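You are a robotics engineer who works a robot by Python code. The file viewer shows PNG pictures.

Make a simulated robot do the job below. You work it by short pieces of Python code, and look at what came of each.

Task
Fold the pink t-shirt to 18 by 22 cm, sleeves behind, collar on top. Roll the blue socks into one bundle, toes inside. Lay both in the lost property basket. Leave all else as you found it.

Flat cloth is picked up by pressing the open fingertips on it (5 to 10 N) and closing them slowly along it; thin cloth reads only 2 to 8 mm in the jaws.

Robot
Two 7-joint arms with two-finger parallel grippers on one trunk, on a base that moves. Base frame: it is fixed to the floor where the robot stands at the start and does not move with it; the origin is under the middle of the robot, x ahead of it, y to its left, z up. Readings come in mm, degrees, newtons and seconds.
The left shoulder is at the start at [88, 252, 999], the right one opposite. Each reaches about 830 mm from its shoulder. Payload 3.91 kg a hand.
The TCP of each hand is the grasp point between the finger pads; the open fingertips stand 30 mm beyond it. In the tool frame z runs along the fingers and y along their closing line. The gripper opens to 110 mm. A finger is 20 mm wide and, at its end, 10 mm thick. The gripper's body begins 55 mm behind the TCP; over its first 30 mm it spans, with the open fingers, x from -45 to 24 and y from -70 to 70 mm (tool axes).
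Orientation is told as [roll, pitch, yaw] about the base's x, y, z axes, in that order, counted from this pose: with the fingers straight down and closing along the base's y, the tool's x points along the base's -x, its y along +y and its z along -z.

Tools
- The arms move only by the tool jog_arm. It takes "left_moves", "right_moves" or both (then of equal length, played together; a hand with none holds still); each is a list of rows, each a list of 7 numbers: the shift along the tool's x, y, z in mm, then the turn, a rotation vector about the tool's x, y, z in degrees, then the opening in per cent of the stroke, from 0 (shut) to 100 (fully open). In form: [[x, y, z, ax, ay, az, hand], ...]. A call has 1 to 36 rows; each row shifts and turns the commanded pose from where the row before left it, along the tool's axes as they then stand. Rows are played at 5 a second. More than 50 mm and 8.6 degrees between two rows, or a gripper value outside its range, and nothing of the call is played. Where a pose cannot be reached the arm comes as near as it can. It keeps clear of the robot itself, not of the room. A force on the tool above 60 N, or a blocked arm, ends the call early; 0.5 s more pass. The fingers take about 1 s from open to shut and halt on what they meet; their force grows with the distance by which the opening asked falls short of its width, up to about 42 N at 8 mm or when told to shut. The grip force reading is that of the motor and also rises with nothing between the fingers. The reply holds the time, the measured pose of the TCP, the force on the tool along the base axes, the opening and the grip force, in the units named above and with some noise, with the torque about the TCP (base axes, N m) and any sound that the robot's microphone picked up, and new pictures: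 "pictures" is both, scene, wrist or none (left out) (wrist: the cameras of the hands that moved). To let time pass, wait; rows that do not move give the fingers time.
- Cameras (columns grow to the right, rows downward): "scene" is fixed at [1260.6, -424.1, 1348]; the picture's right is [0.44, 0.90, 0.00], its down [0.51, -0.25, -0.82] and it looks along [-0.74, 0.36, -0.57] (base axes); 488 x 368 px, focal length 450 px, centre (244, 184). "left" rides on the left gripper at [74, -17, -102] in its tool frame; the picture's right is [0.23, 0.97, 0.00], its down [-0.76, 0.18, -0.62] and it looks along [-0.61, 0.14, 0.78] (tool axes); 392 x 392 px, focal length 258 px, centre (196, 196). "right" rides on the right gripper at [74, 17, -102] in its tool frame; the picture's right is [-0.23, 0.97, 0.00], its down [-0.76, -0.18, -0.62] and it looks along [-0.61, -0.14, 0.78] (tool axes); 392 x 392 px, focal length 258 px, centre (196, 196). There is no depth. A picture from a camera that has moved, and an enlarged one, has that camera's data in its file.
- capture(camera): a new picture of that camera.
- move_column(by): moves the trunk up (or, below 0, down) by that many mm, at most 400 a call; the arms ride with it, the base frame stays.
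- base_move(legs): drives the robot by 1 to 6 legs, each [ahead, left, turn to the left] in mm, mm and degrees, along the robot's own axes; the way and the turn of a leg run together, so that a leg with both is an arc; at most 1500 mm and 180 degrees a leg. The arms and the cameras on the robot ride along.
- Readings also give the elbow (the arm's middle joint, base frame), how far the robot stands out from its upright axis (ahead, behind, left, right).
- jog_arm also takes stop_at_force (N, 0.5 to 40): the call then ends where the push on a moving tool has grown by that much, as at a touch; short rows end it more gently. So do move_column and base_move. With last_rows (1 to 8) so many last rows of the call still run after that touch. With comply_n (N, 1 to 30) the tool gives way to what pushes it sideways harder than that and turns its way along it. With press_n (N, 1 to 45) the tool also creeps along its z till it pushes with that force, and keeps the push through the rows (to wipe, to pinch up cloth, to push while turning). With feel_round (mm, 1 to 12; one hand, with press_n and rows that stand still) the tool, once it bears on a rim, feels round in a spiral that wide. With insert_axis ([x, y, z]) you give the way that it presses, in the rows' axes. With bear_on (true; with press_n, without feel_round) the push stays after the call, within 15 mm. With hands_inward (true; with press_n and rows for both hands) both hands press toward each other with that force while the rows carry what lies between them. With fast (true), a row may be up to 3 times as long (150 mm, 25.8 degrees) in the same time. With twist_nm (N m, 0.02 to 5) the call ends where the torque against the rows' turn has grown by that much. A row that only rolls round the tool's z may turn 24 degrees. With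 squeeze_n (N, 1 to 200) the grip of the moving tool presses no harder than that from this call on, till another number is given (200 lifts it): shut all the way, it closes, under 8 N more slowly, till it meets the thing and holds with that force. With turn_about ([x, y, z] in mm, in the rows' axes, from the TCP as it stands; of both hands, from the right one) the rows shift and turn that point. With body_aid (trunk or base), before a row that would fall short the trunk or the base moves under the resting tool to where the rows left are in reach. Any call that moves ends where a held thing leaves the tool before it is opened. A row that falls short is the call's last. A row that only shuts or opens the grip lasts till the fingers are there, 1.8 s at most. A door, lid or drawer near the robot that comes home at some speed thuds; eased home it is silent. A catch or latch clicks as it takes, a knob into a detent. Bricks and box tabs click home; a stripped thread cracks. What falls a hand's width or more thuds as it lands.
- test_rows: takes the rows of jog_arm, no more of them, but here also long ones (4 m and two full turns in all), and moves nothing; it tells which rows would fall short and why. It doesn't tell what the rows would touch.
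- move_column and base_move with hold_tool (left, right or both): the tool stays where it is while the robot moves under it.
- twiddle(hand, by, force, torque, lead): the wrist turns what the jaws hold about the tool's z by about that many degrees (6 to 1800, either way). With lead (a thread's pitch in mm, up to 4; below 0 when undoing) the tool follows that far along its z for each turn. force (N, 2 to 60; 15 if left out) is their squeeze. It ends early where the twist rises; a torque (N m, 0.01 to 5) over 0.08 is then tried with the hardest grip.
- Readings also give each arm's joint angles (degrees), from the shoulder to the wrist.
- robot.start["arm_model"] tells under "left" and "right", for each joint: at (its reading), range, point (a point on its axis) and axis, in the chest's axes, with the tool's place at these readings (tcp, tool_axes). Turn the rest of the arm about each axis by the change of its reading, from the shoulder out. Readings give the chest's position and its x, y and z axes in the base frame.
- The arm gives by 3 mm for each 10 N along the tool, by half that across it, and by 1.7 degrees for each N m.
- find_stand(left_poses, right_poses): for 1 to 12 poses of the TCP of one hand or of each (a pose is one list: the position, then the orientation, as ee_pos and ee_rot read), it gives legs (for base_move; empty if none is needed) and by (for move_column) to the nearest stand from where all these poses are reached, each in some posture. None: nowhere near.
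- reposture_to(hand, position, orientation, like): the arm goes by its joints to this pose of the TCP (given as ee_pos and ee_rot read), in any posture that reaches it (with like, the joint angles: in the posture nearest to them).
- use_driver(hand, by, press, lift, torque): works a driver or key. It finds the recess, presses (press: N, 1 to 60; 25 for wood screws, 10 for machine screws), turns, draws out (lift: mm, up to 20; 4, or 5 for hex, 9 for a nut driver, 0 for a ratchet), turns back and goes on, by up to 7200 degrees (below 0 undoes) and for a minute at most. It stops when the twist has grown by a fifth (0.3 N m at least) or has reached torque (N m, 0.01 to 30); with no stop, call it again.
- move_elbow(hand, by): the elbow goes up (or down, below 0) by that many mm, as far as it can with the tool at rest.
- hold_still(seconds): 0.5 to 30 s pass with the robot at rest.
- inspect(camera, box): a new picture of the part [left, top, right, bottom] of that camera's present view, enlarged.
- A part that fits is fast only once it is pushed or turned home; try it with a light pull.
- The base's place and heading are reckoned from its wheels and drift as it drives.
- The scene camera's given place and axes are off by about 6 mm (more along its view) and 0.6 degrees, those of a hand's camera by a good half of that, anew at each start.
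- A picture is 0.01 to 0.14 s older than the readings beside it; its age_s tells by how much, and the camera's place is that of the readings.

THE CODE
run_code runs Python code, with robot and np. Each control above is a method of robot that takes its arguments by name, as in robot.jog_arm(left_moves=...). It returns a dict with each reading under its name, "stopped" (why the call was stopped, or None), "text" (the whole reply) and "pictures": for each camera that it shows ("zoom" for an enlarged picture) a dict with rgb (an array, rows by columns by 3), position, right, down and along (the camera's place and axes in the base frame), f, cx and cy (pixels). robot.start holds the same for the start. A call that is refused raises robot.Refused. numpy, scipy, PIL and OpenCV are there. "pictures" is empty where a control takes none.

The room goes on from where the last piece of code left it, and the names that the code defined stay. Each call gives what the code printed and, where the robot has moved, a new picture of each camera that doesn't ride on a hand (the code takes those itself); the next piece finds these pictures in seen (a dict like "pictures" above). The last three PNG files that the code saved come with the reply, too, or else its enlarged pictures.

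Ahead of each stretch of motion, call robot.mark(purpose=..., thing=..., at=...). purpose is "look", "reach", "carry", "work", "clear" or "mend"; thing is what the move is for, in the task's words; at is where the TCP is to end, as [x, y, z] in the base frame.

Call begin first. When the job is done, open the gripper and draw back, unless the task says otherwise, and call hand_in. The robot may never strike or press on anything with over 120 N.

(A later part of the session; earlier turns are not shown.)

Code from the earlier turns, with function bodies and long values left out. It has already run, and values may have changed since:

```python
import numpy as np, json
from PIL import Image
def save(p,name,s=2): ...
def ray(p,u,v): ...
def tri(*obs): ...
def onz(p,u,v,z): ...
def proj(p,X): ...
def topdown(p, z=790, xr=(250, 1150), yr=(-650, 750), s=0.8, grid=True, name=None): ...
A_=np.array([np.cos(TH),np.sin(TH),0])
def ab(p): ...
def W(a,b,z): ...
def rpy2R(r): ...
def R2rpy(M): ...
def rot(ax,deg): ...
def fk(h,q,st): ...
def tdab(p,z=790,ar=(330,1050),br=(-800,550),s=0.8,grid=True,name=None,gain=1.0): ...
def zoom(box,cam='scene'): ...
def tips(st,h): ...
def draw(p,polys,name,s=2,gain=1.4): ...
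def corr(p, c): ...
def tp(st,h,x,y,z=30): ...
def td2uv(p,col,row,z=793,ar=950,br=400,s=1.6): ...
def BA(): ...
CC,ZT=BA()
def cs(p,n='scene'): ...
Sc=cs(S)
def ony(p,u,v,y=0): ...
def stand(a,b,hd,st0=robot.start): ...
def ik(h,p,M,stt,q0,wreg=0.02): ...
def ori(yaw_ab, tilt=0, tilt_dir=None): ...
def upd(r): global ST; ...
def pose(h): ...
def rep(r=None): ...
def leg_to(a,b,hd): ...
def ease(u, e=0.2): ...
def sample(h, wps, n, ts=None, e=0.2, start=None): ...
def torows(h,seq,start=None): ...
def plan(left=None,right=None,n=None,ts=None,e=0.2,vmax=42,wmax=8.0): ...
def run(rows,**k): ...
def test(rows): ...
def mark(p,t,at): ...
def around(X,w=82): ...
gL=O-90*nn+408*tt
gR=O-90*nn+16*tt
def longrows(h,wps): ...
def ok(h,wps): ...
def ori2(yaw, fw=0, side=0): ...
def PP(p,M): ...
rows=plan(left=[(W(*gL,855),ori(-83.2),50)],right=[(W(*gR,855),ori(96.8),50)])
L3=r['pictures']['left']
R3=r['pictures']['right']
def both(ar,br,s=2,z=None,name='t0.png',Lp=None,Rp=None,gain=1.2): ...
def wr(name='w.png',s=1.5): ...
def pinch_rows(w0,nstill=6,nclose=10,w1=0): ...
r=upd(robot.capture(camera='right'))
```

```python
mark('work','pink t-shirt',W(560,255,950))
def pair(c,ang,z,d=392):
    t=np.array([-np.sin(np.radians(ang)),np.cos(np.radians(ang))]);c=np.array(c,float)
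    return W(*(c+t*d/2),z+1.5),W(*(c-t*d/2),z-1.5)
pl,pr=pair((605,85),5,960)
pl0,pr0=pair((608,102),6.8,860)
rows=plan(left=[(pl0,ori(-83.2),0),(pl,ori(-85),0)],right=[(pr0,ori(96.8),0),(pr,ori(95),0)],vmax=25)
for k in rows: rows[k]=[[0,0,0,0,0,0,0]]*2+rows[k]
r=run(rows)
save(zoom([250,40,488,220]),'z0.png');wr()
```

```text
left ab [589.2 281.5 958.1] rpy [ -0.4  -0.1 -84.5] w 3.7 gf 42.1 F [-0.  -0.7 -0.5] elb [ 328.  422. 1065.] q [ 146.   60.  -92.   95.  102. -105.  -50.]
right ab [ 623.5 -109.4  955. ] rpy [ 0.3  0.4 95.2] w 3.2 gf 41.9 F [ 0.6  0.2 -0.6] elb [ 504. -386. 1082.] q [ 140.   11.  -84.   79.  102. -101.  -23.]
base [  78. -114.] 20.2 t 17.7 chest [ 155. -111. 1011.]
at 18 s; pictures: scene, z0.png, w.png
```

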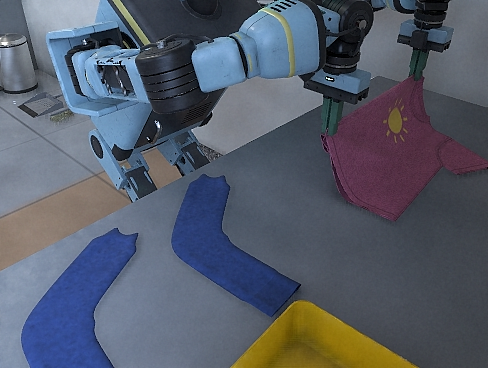

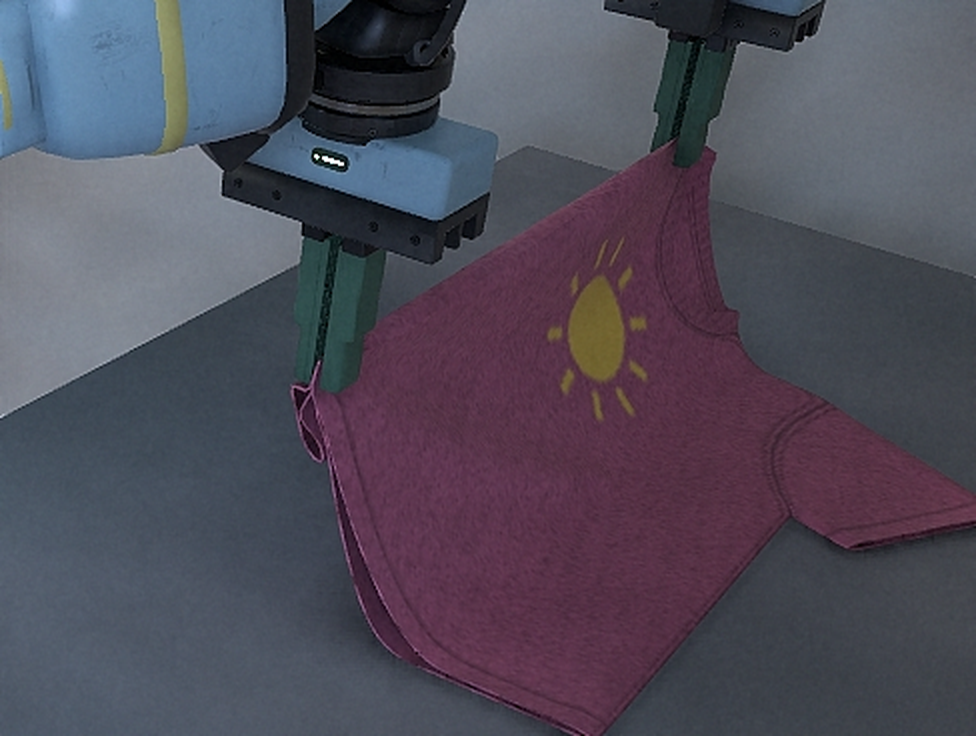

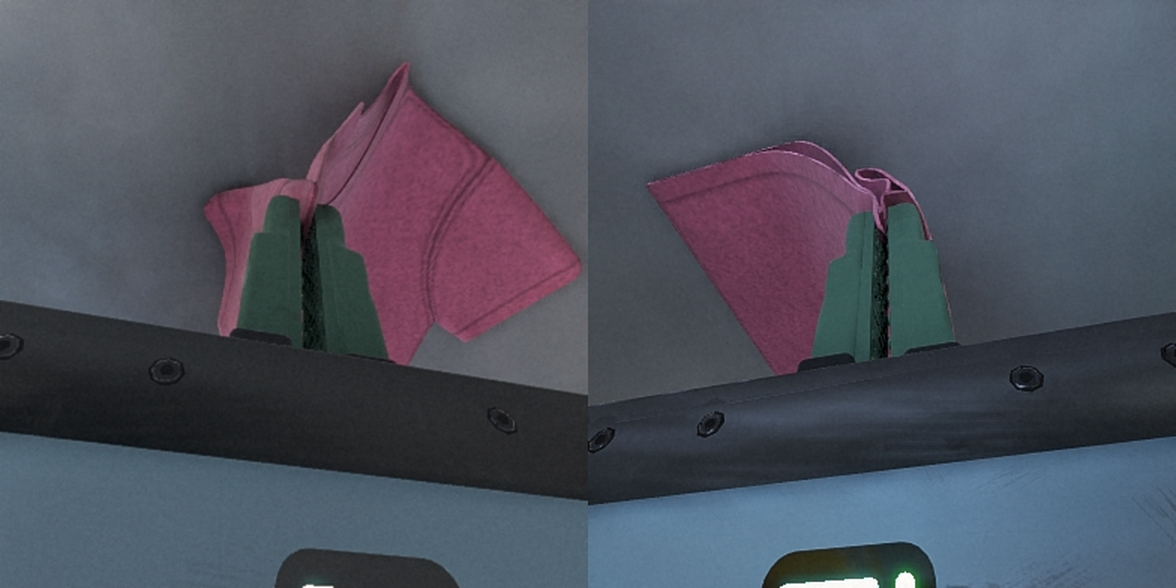

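```python
mark('work','pink t-shirt',W(589,281,1158))
r=upd(robot.move_column(by=200));print(r['text']);rep(r)
wr()
```

```text
time: 21.2
left_ee_pos: [474.3, 449.9, 1156.2]
left_ee_rot: [-0.5, 0.1, -66.6]
left_wrist_force: [-0.1, -0.4, -0.2]
left_ft_torque: [0.0, -0.08, -0.03]
left_width: 3.7
left_grip_force: 41.9
left_joint angles: [110.9, 51.9, -66.5, 83.9, 88.5, -115.1, -55.0]
left_elbow: [196.0, 477.1, 1219.0]
right_ee_pos: [627.2, 88.6, 1153.2]
right_ee_rot: [0.4, 0.4, 113.2]
right_wrist_force: [-0.3, 0.7, -0.6]
right_ft_torque: [-0.02, -0.02, 0.0]
right_width: 3.2
right_grip_force: 42.3
right_joint angles: [110.4, 3.7, -63.6, 66.3, 79.8, -115.1, -32.2]
right_elbow: [553.9, -183.0, 1220.9]
trunk travel left (down, up): [-459.0, 56.0]
robot x, y, heading: [109.1, -84.0, 20.2]
stands out: [600.0, 280.0, 570.0, 320.0]
chest position: [137.8, -74.1, 1207.9]
chest axes: [[0.8846, 0.3278, -0.3318], [-0.3475, 0.9377, 0.0], [0.3111, 0.1153, 0.9434]]
left ab [ 590.1  281.3 1156.2] rpy [ -0.5   0.1 -84.6] w 3.7 gf 41.9 F [-0.2 -0.3 -0.2] elb [ 334.  393. 1219.] q [ 111.   52.  -66.   84.   88. -115.  -55.]
right ab [ 623.9 -109.6 1153.2] rpy [ 0.4  0.4 95.2] w 3.2 gf 42.3 F [-0.1  0.8 -0.6] elb [ 470. -345. 1221.] q [ 110.    4.  -64.   66.   80. -115.  -32.]
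base [  78. -114.] 20.2 t 21.2 chest [ 108. -113. 1208.]
at 22 s; pictures: scene, w.png
```

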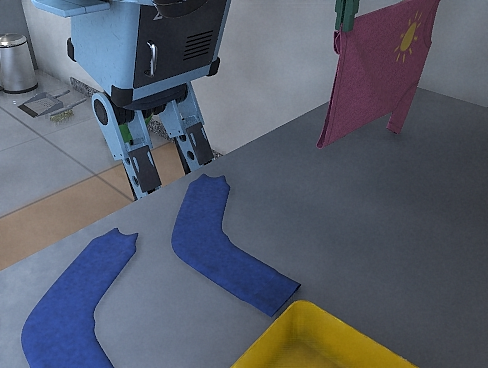

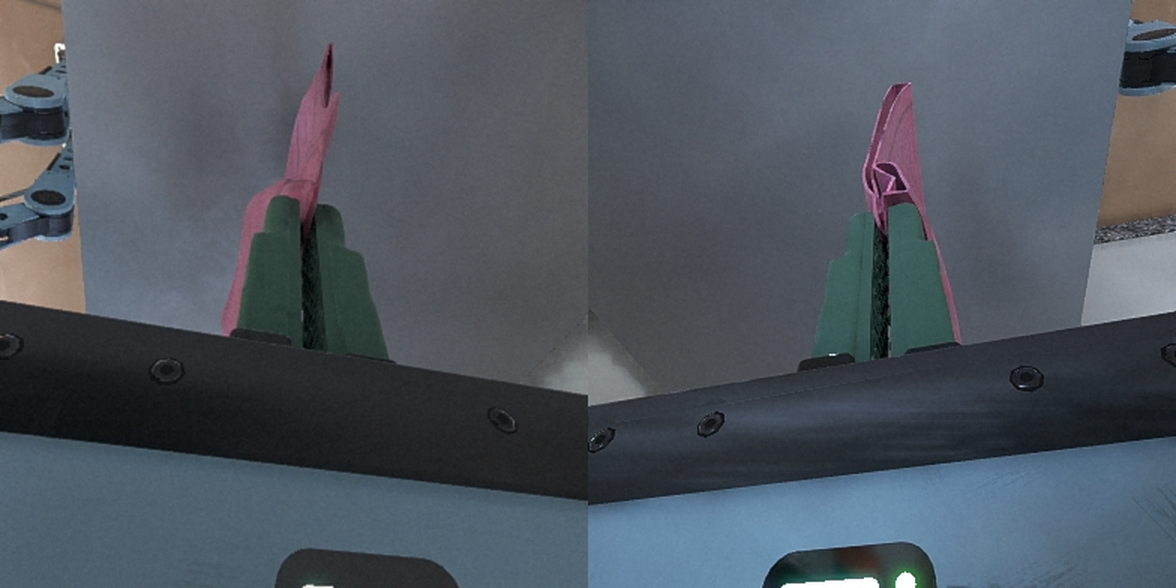

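```python
Z=zoom([290,0,488,150]);save(Z,'z0.png')
def onplane(p,u,v,P0,N):
    o,d=ray(p,u,v);return o+d*((P0-o)@N)/(d@N)
Npl=rot([0,0,1],5)@A_
for u,v in [(400,134),(388,127),(319,148),(392,112)]:
    print(ab(onplane(Sc,u,v,pose('left')[0],Npl)).round())
def seqpair(lst):
    wl=[];wr_=[]
    for c,ang,z,fw,o in lst:
        pl,pr=pair(c,ang,z)
        tdir=ang
        Ml=ori(-90+ang,fw,tdir);Mr=ori(90+ang,fw,tdir)
        # c,z are the fingertips' place
        wl.append((pl-30*Ml[:,2],Ml,o));wr_.append((pr-30*Mr[:,2],Mr,o))
    return wl,wr_
for aend,fe in [(760,10),(770,20),(780,25),(790,30)]:
    wl,wr_=seqpair([((430,20),0,1135,15,0),((aend-170,20),0,980,15,0),((aend,20),0,805,fe,0)])
    print(aend,fe,end=' ');test({'left_moves':torows('left',wl),'right_moves':torows('right',wr_)})
```

```text
[591. 276. 773.]
[599. 180. 830.]
[ 628. -148.  909.]
[599. 185. 870.]
760 10 every row is in reach
770 20 every row is in reach
780 25 every row is in reach
790 30 every row is in reach
at 22 s; pictures: scene, z0.png
```

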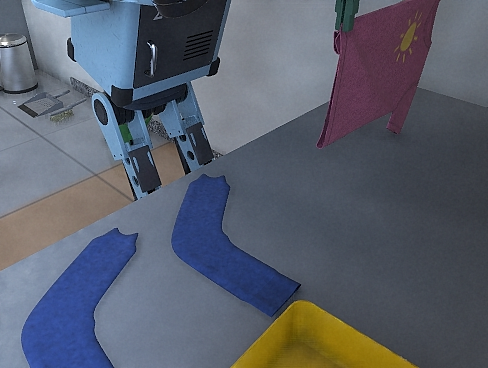

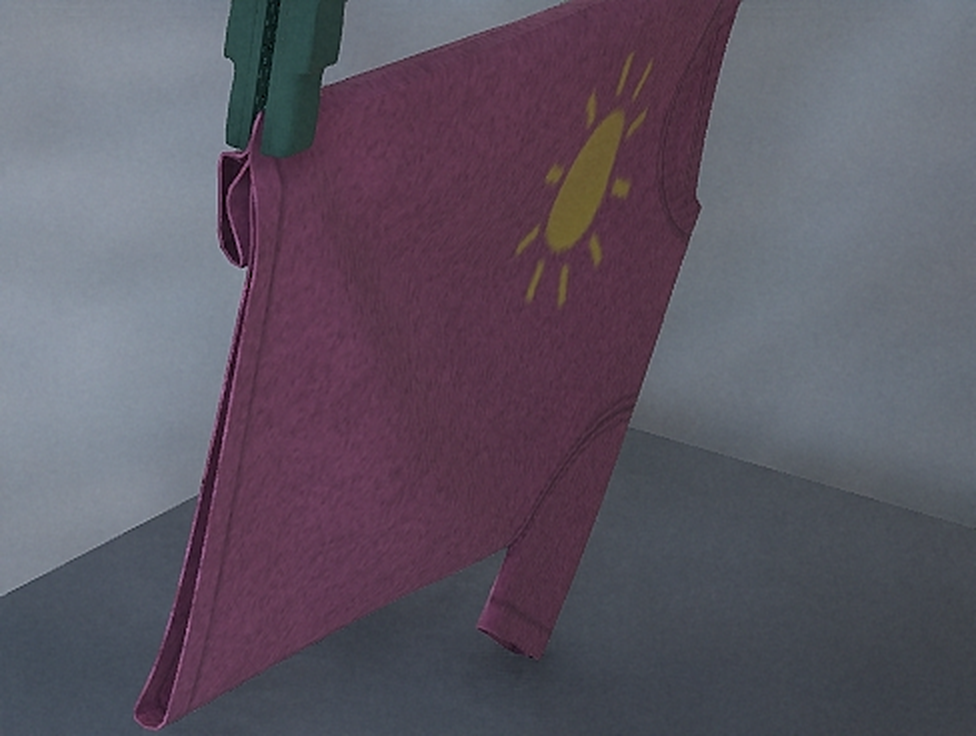

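```python
for aend,fe in [(775,5),(775,10),(780,15)]:
    wl,wr_=seqpair([((420,20),0,1138,15,0),((aend-170,20),0,980,15,0),((aend,20),0,805,fe,0)])
    print(aend,fe,end=' ');test({'left_moves':torows('left',wl),'right_moves':torows('right',wr_)})
wl,wr_=seqpair([((530,55),2.5,1140,8,0),((420,20),0,1138,15,0)])
mark('work','pink t-shirt',wl[-1][0])
rows=plan(left=wl,right=wr_,vmax=22,e=0.35);test(rows)
r=run(rows)
wr()
```

```text
775 5 left hand would fall short: row 3 (row 3: the arm is stretched; short by 25.0 mm and 1.0 degrees; the last pose is in reach with the trunk moved by -50.0 mm; with body_aid the robot looks for a place from which the rows are in reach)
right hand would fall short: row 3 (row 3: the arm is stretched; short by 29.0 mm and 1.0 degrees; the last pose is in reach with the trunk moved by -50.0 mm; with body_aid the robot looks for a place from which the rows are in reach)
775 10 left hand would fall short: row 3 (row 3: the arm is stretched; short by 7.0 mm and 0.0 degrees; the last pose is in reach with the trunk moved by -150.0 mm; with body_aid the robot looks for a place from which the rows are in reach)
right hand would fall short: row 3 (row 3: the arm is stretched; short by 12.0 mm and 0.0 degrees; the last pose is in reach with the trunk moved by -150.0 mm; with body_aid the robot looks for a place from which the rows are in reach)
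780 15 every row is in reach
every row is in reach
left ab [ 411.5  216.1 1170.6] rpy [ 14.8  -0.2 -90.2] w 3.7 gf 41.7 F [-0.2 -0.8 -0.3] elb [ 210.  459. 1236.] q [ 122.   75.  -69.  135.  103. -103.  -31.]
right ab [ 411.7 -175.4 1167. ] rpy [-15.    0.   89.7] w 3.2 gf 41.9 F [ 0.5  0.8 -0.3] elb [ 434. -472. 1308.] q [ 128.   26.  -77.  129.  102. -100.   17.]
base [  78. -114.] 20.2 t 25.6 chest [ 108. -113. 1208.]
at 27 s; pictures: scene, w.png
```

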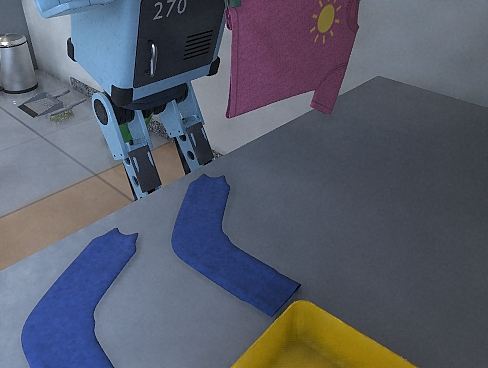

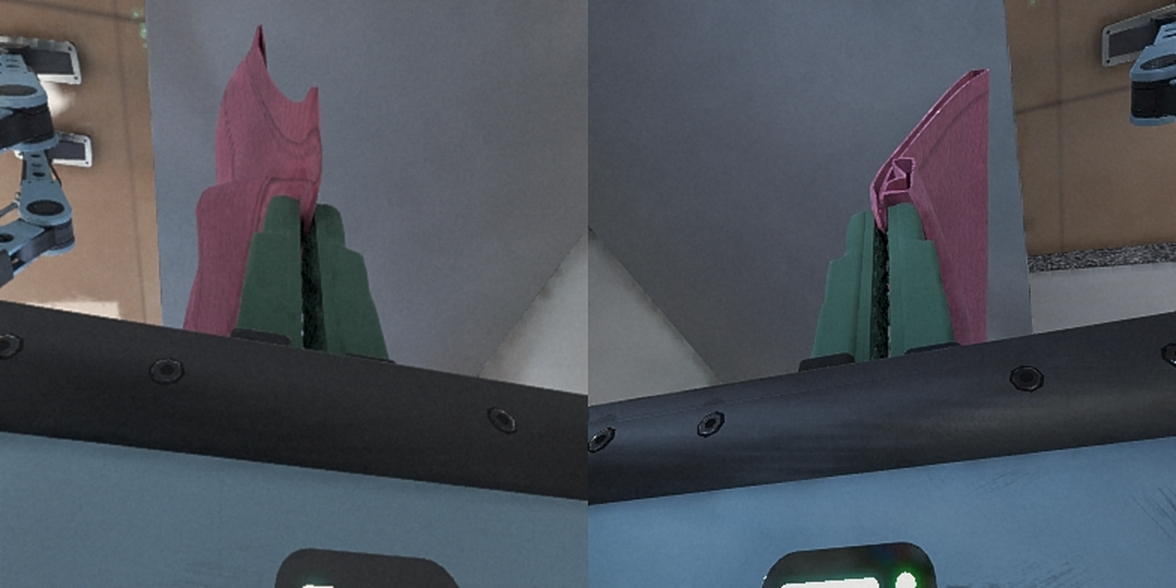

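```python
wl,wr_=seqpair([((455,20),0,1115,15,0),((520,20),0,1055,15,0),((630,20),0,945,15,0)])
mark('work','pink t-shirt',W(770,216,835))
rows=plan(left=wl,right=wr_,vmax=22,e=0.2);test(rows)
r=run(rows)
save(zoom([220,30,460,210]),'z0.png');wr()
```

```text
every row is in reach
left ab [622.3 216.6 975.7] rpy [ 15.1   0.1 -90.1] w 3.7 gf 41.9 F [-0.3 -0.3 -0.1] elb [ 324.  399. 1172.] q [101.  54. -86.  98.  74. -77. -47.]
right ab [ 622.4 -174.8  972.5] rpy [-15.2   0.2  90.5] w 3.2 gf 41.5 F [ 0.7  0.1 -0.4] elb [ 457. -459. 1187.] q [107.  24. -95.  95.  73. -80. -15.]
base [  78. -114.] 20.2 t 31.5 chest [ 107. -113. 1209.]
at 32 s; pictures: scene, z0.png, w.png
```

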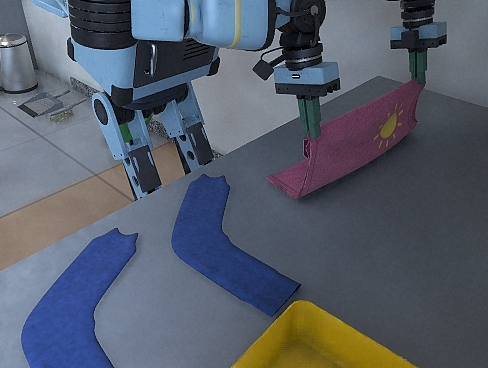

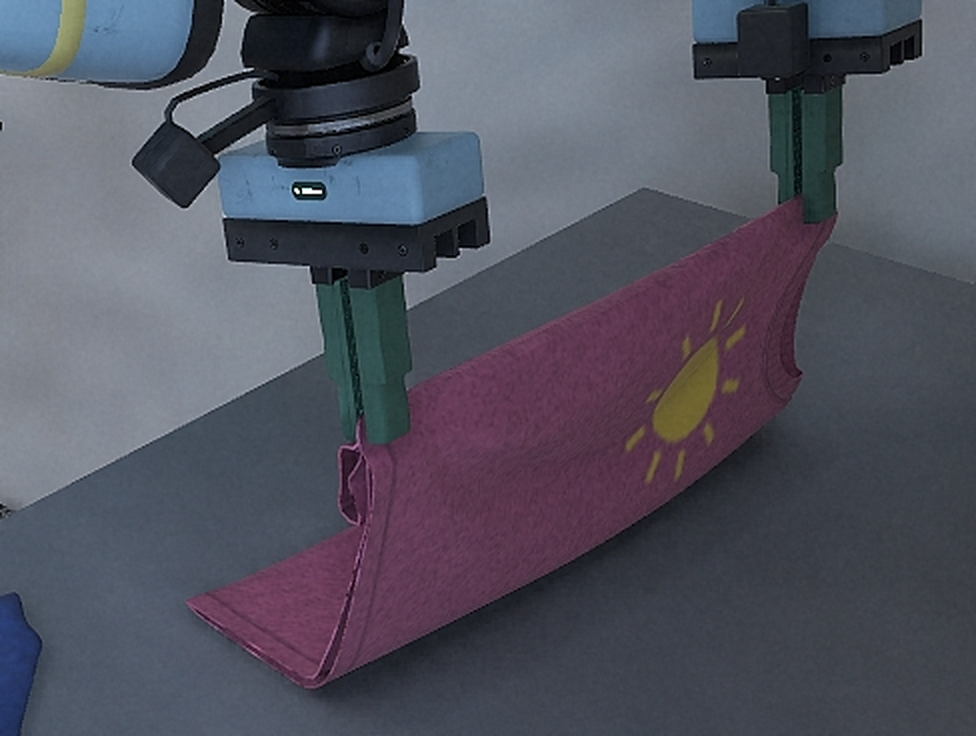

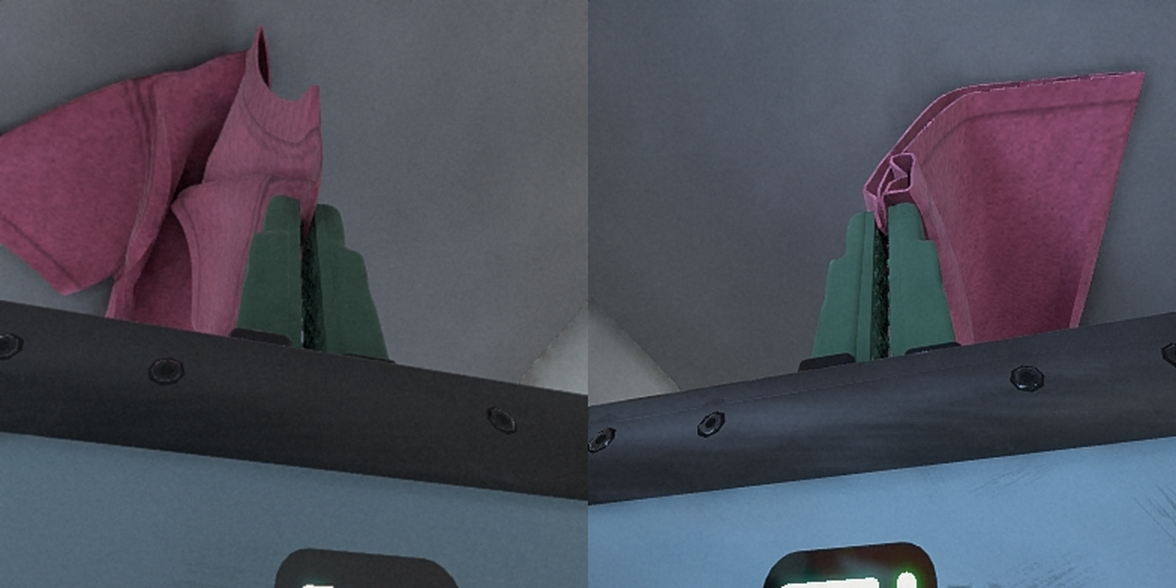

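```python
Z=zoom([220,30,460,210]);ZT=795
hc=ab(onz(cs(Z),188/2,602/2,ZT+3));print(hc)
aend=780
wl,wr_=seqpair([((700,20),0,878,15,0),((760,20),0,822,15,0),((aend,20),0,808,15,0)])
rows=plan(left=wl,right=wr_,vmax=18,e=0.25);test(rows)
r=run(rows)
save(zoom([220,60,488,262]),'z0.png');wr()
tdab(cs(zoom([220,60,488,262])),z=ZT+4,ar=(380,850),br=(-260,340),s=1.6,name='t0.png',gain=1.5)
```

```text
[ 517.08568962 -173.31338759  798.        ]
every row is in reach
left ab [771.5 216.8 838.5] rpy [ 14.9   0.  -89.6] w 3.7 gf 42.3 F [-0.4 -0.1  0. ] elb [ 425.  218. 1104.] q [ 91.  16. -82.  25.  78. -61. -83.]
right ab [ 771.4 -176.5  835.8] rpy [-14.8  -0.2  89.7] w 3.2 gf 41.8 F [-0.1  0.1  0.7] elb [ 445. -280. 1107.] q [ 92.  -7. -91.  16.  77. -61. -61.]
base [  78. -114.] 20.2 t 35.4 chest [ 107. -113. 1209.]
at 36 s; pictures: scene, z0.png, w.png, t0.png
```

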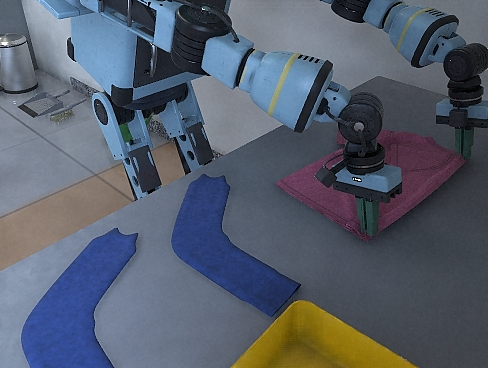

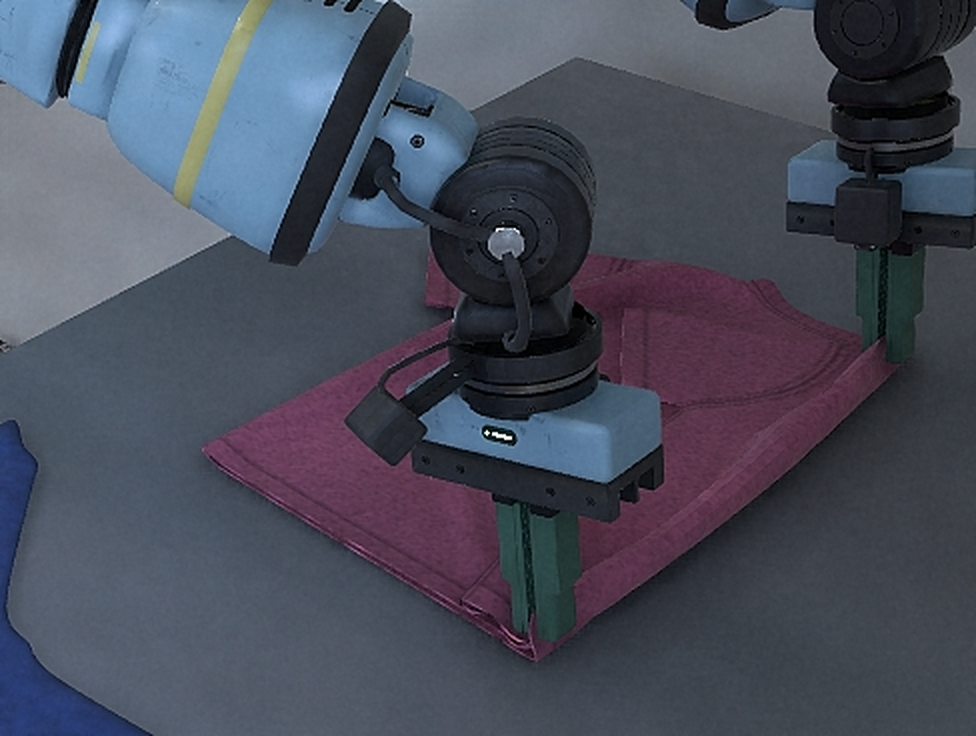

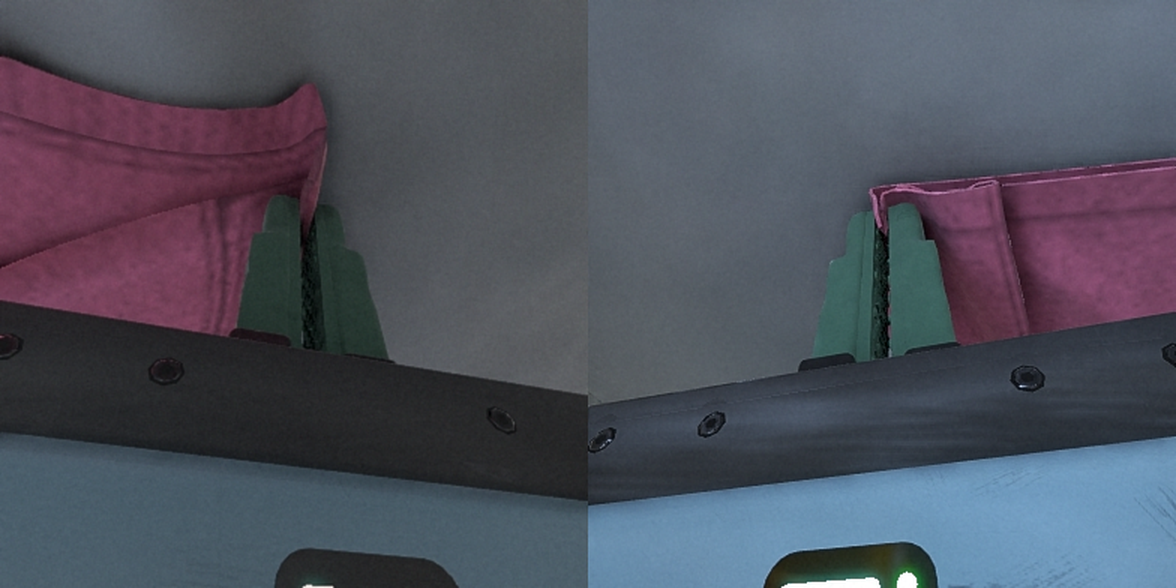

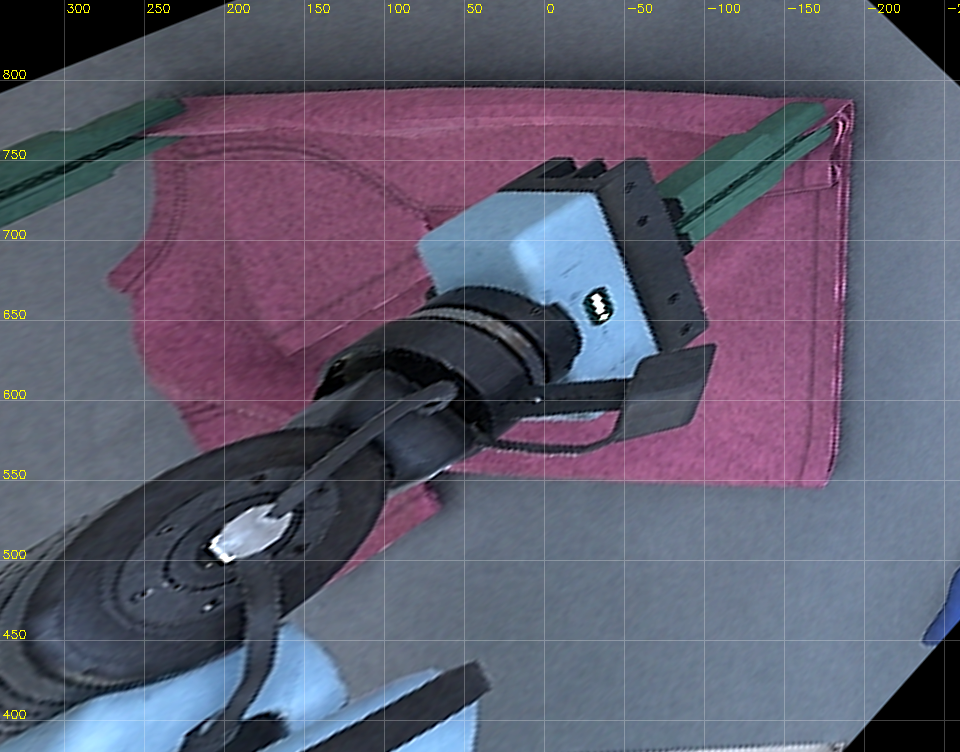

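```python
wl,wr_=seqpair([((793,20),0,809,21,34),((806,20),0,824,25,40),((800,20),0,865,20,40)])
wl+=[(W(650,180,915),ori(-90,8,0),34),(W(478,140,885),ori(-90),30)]
wr_+=[(W(690,-170,915),ori(90,8,0),34),(W(560,-158,885),ori(90),30)]
mark('clear','pink t-shirt',wl[2][0])
rows=plan(left=wl,right=wr_,n=24,ts=[5,8,11,17,24],e=0.08);test(rows)
print(np.abs(np.array(rows['left_moves'])).max(0))
r=run({k:v[:11] for k,v in rows.items()})
mark('reach','pink t-shirt',wl[-1][0])
r=run(plan(left=wl[3:],right=wr_[3:]))
wr()
def shirtview(name='t0.png',box=[220,60,488,262],dz=6,ar=(380,850),br=(-260,340),s=1.6):
    Z=zoom(box);tdab(cs(Z),z=ZT+dz,ar=ar,br=br,s=s,name=name,gain=1.5);return Z
Z=shirtview();save(Z,'z0.png')
```

```text
every row is in reach
[8.6060e+00 3.0954e+01 1.7524e+01 2.1740e+00 2.7000e-02 8.3000e-02
 3.6364e+01]
left ab [790.1 215.8 893.7] rpy [ 20.2   0.  -90. ] w 40.5 gf 0.1 F [-0.5  0.2 -0.4] elb [ 423.  251. 1130.] q [ 96.  22. -85.  37.  78. -60. -76.]
right ab [ 789.7 -175.4  890.9] rpy [-20.2  -0.2  90. ] w 38.8 gf 0.0 F [ 0.1  0.2 -0.1] elb [ 461. -325. 1132.] q [ 97.   1. -92.  33.  73. -62. -50.]
base [  78. -114.] 20.2 t 38.4 chest [ 108. -113. 1208.]
left ab [478.3 140.7 885.3] rpy [  0.   0. -90.] w 30.6 gf 0.1 F [ 0.   0.  -0.2] elb [ 317.  398. 1136.] q [ 92.  54. -93. 117.  73. -80. -27.]
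right ab [ 560.8 -158.4  884.6] rpy [-0.2  0.2 90. ] w 32.0 gf 0.1 F [ 0.5 -0.6  0. ] elb [ 454. -441. 1134.] q [ 97.  21. -96.  92.  78. -80. -15.]
base [  78. -114.] 20.2 t 40.9 chest [ 107. -113. 1210.]
at 41 s; pictures: scene, w.png, t0.png, z0.png
```

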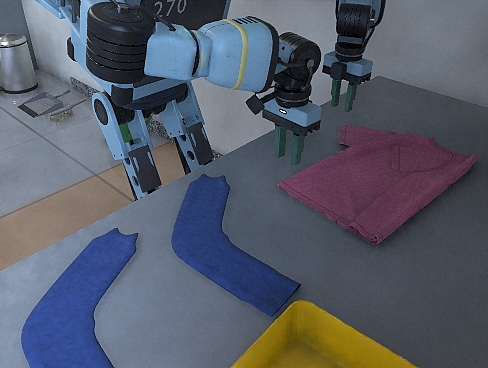

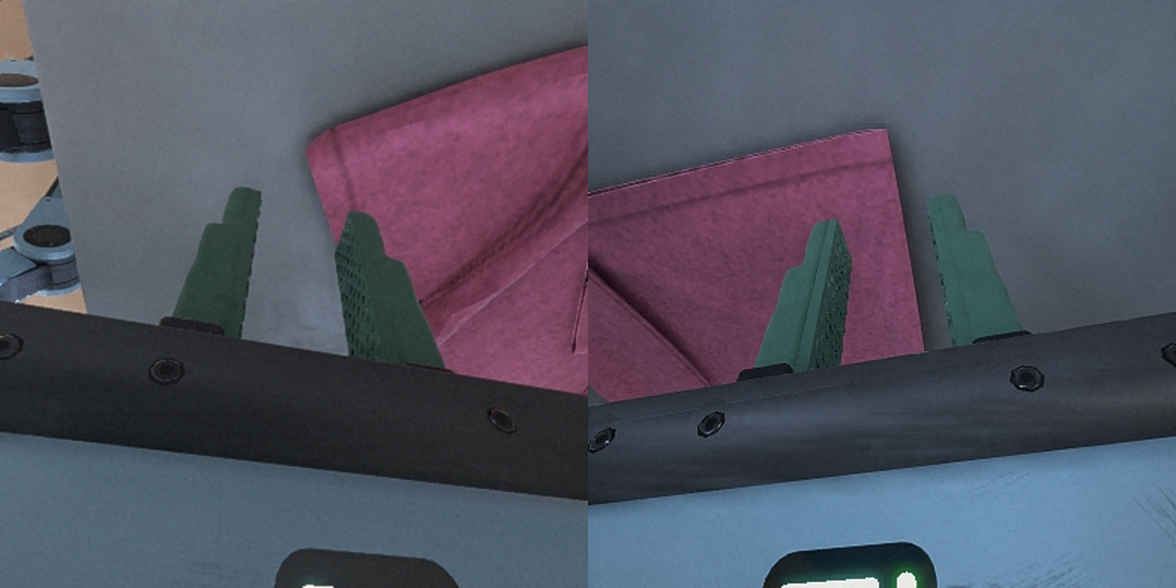

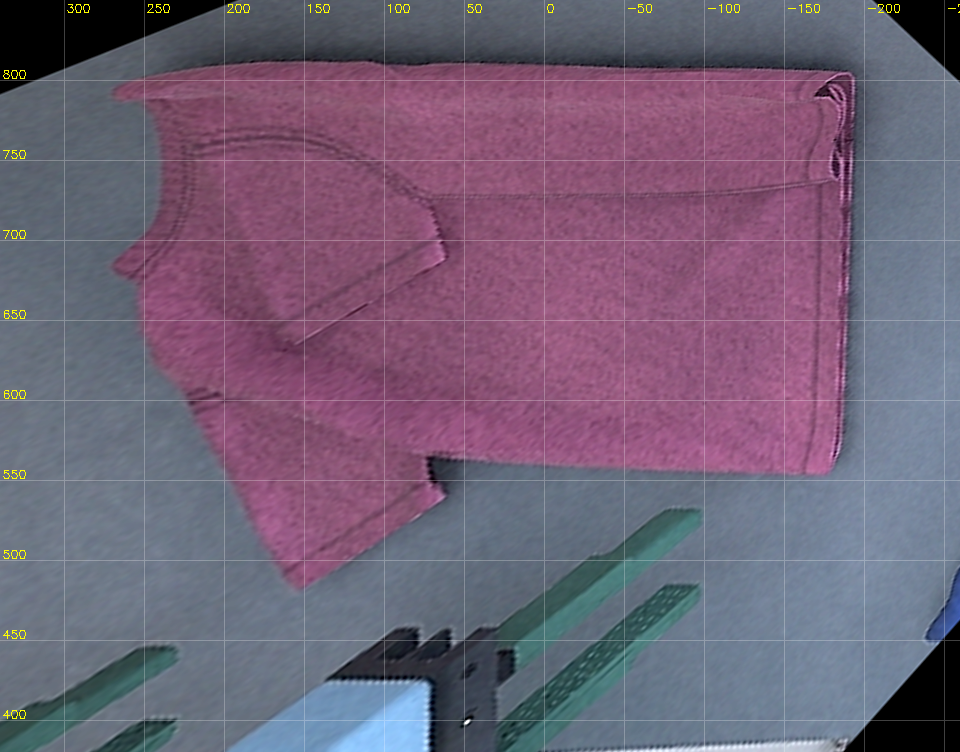

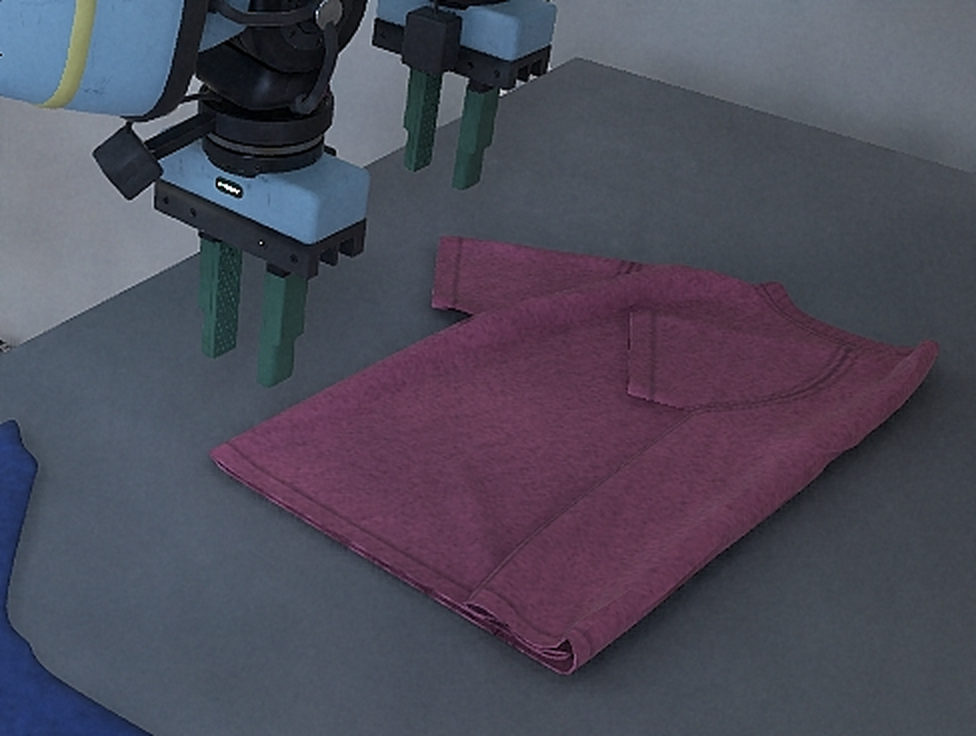

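```python
save(zoom([380,115,488,196]),'z0.png')
save(zoom([320,105,420,180]),'z1.png')
both((420,840),((20,280),(-220,40)),s=1.8,z=ZT+5,name='t0.png')
```

```text
at 41 s; pictures: z0.png, z1.png, t0.png
```

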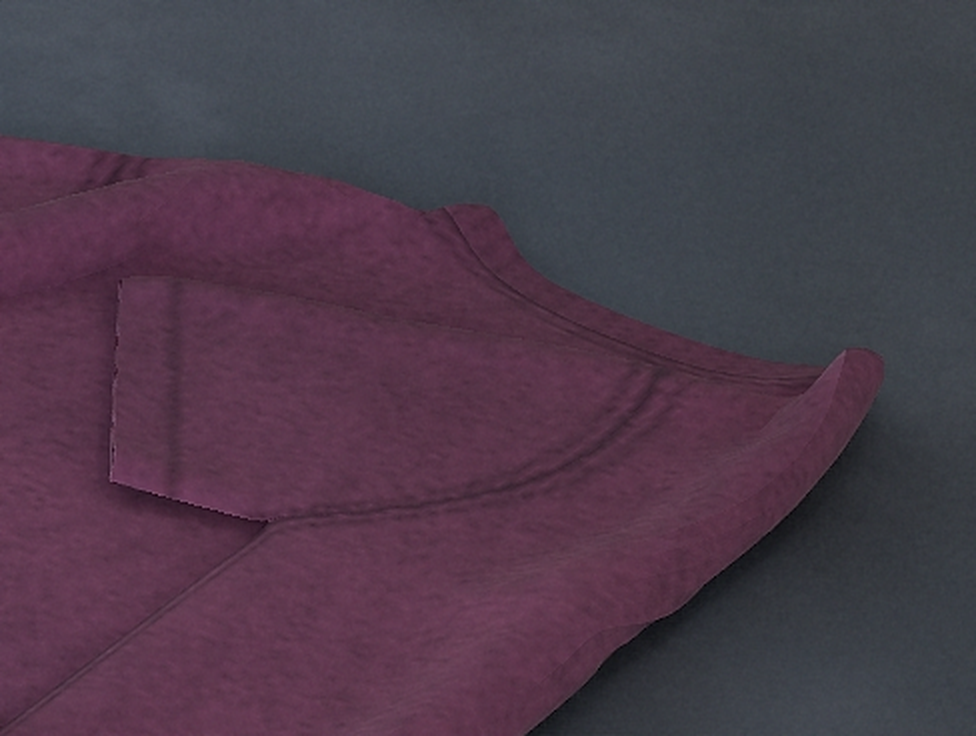

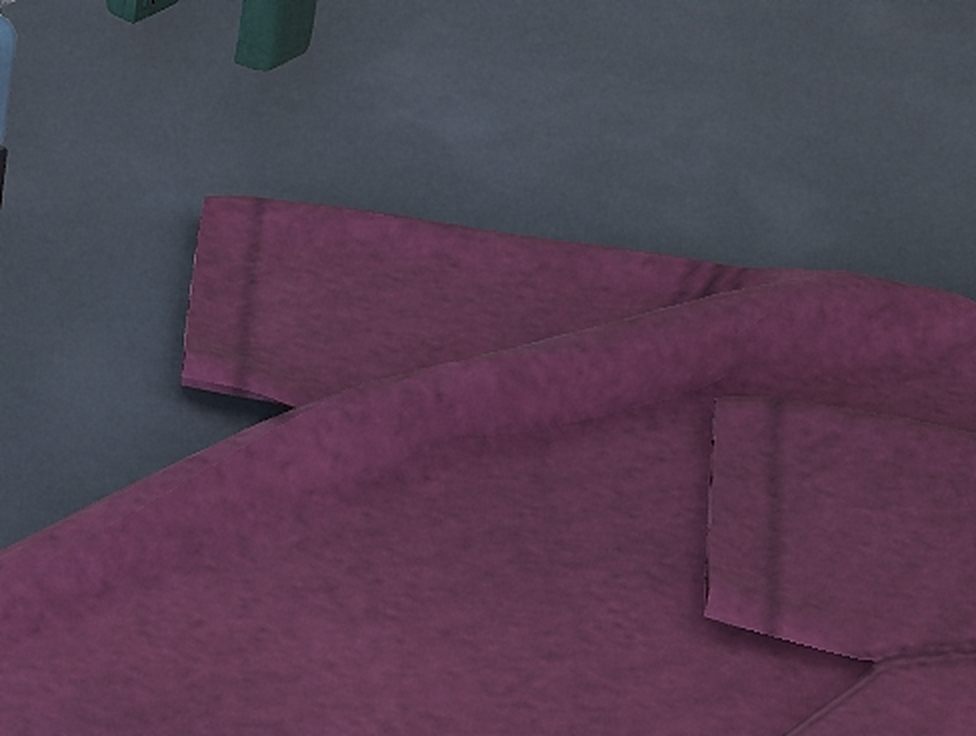

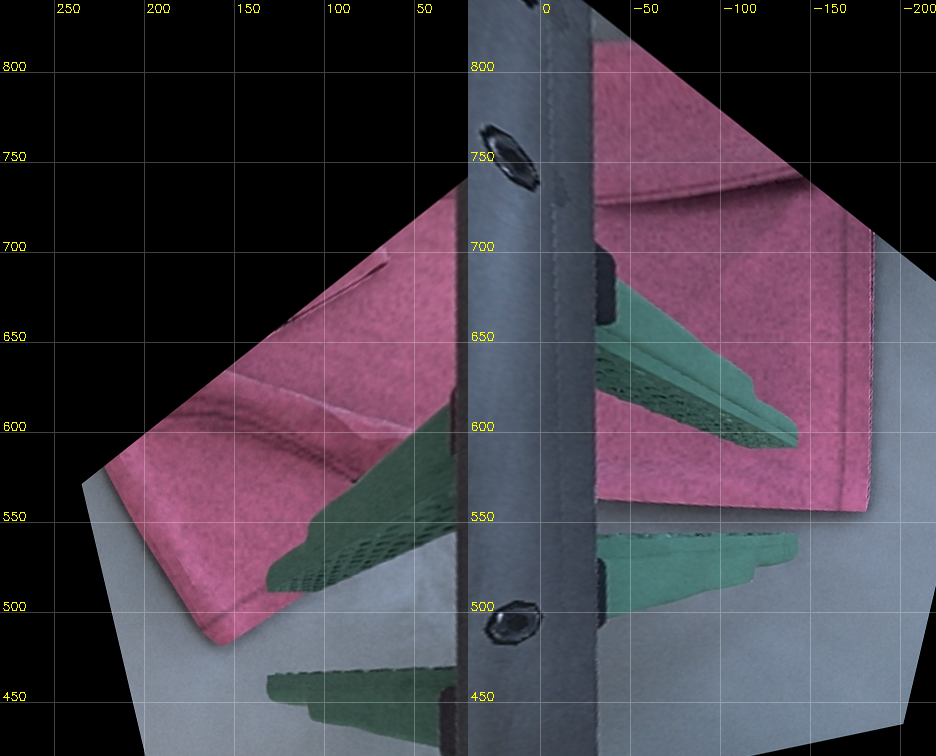

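```python
gL=np.array([506,154.]);gR=np.array([573,-163.])
mark('reach','pink t-shirt',W(*gL,830))
r=run(plan(left=[(W(*gL,850),ori(-90),27),(W(*gL,833),ori(-90),27)],right=[(W(*gR,848),ori(89),27),(W(*gR,831),ori(89),27)],vmax=20))
wr('w0.png')
mark('work','pink t-shirt',W(*gL,828))
pr_=pinch_rows(27,5,7)+[[0]*7]*2
r=run({'left_moves':pr_,'right_moves':pr_},press_n=7)
wr();Z=shirtview()
```

```text
left ab [506.5 154.2 833. ] rpy [  0.   -0.1 -90. ] w 27.5 gf 0.0 F [ 0.1 -0.1  0. ] elb [ 323.  386. 1114.] q [ 87.  50. -94. 107.  70. -75. -33.]
right ab [ 572.5 -162.8  830.9] rpy [ 0.2  0.1 89.3] w 28.9 gf 0.1 F [ 0.3 -0.2  0.1] elb [ 450. -431. 1109.] q [ 93.  19. -99.  84.  76. -75. -18.]
base [  78. -114.] 20.2 t 42.3 chest [ 107. -113. 1209.]
left ab [506.6 153.6 830.9] rpy [  0.3  -0.2 -90.2] w 0.0 gf 32.8 F [ 0.3 -0.3  6.4] elb [ 323.  385. 1112.] q [ 87.  50. -94. 107.  70. -74. -33.]
right ab [ 573.1 -162.7  826.7] rpy [ 0.  -0.2 89. ] w 2.9 gf 41.6 F [0.5 0.  6.4] elb [ 448. -432. 1105.] q [ 92.  19. -99.  84.  75. -74. -18.]
base [  78. -114.] 20.2 t 47.3 chest [ 107. -114. 1209.]
at 47 s; pictures: scene, w0.png, w.png, t0.png
```

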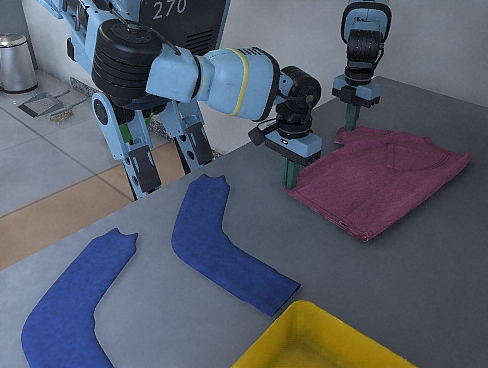

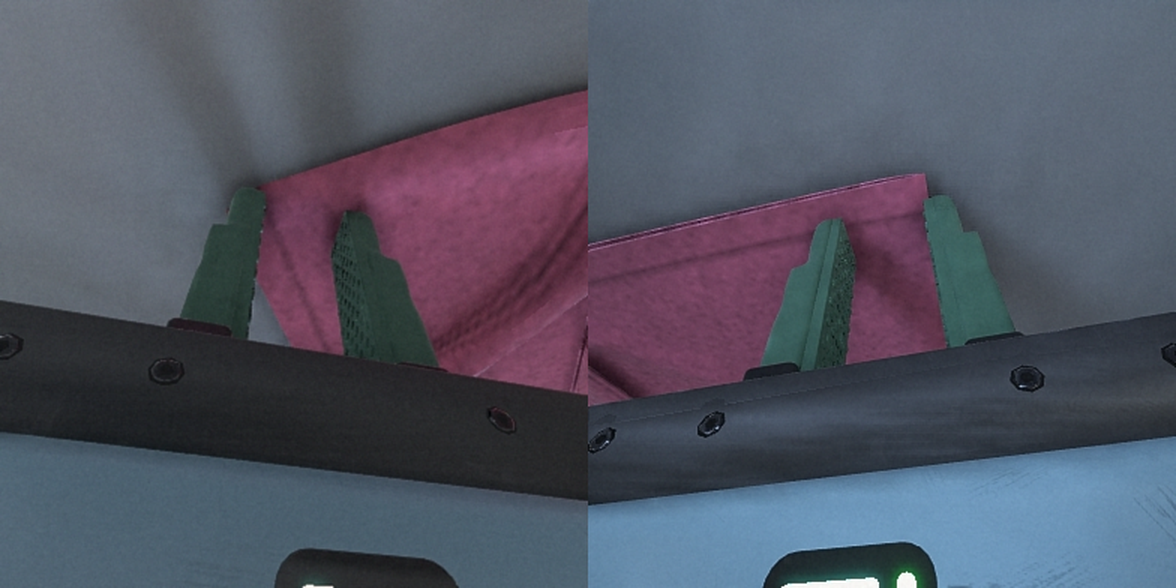

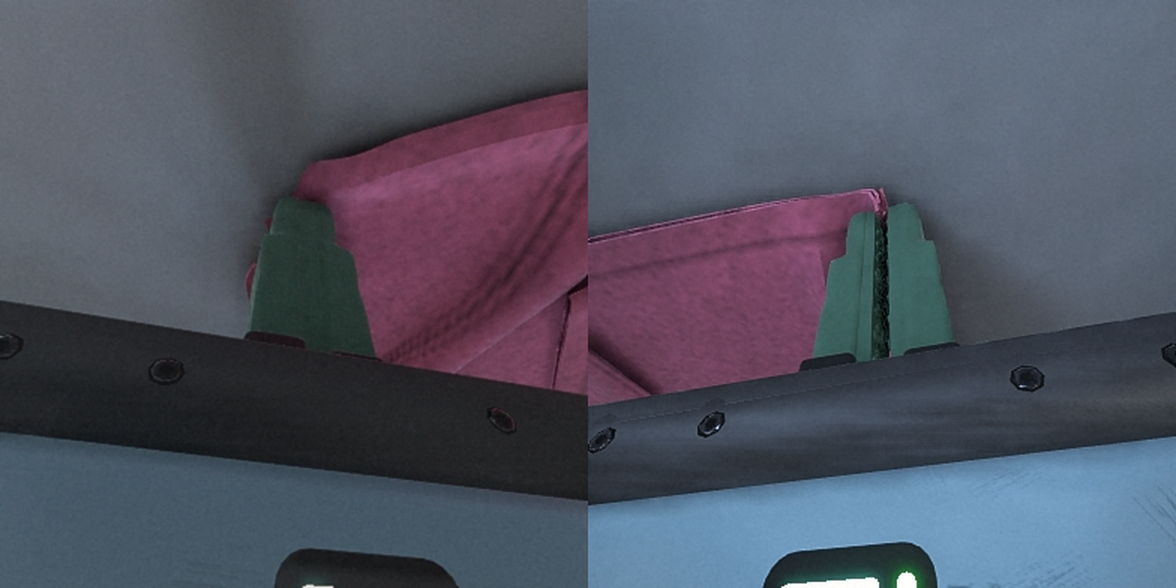

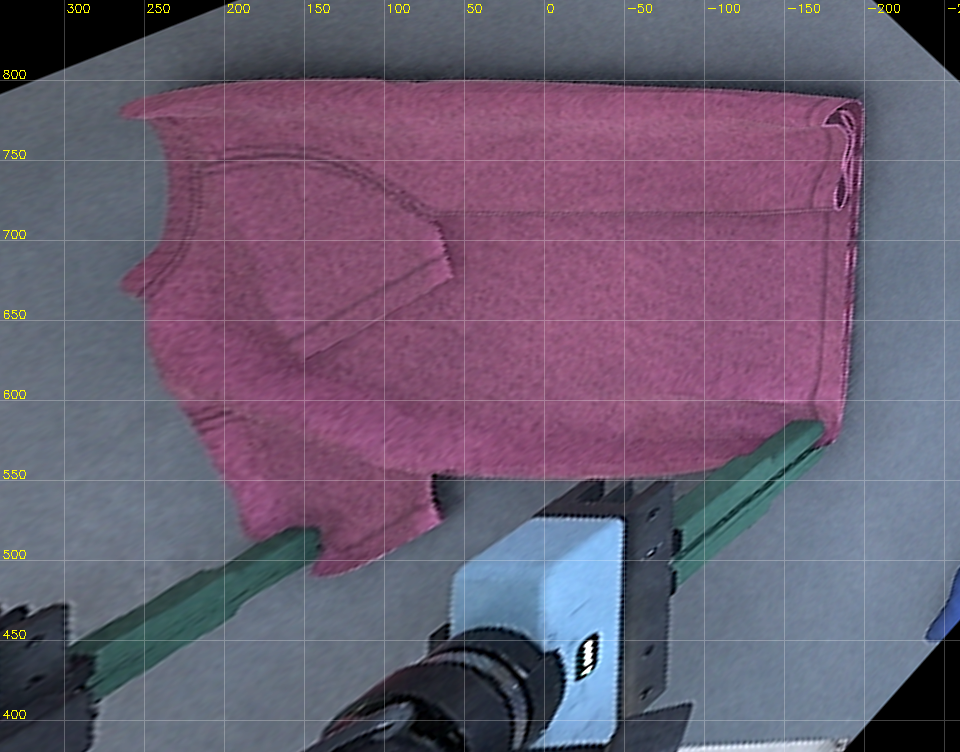

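```python
mark('mend','pink t-shirt',W(532,145,832))
r=run(plan(left=[(W(506,154,848),ori(-90),4),(W(530,146,858),ori(-90),44)],n=6,ts=[2,6]))
both((440,700),((40,260),(-220,-20)),s=2.4,z=ZT+5,name='t0.png');wr()
save(zoom([310,95,410,170]),'z1.png')
```

```text
left ab [529.  146.9 854.8] rpy [  0.1   0.1 -89.9] w 43.5 gf 0.0 F [-0.2 -0.3 -0.1] elb [ 337.  376. 1119.] q [ 89.  48. -91. 104.  73. -78. -34.]
right ab [ 573.1 -162.7  826.7] rpy [ 0.  -0.2 89. ] w 2.9 gf 41.9 F [ 0.2 -0.5  6.3] elb [ 448. -432. 1105.] q [ 92.  19. -99.  84.  75. -74. -18.]
base [  78. -114.] 20.2 t 48.9 chest [ 107. -113. 1209.]
at 49 s; pictures: scene, t0.png, w.png, z1.png
```

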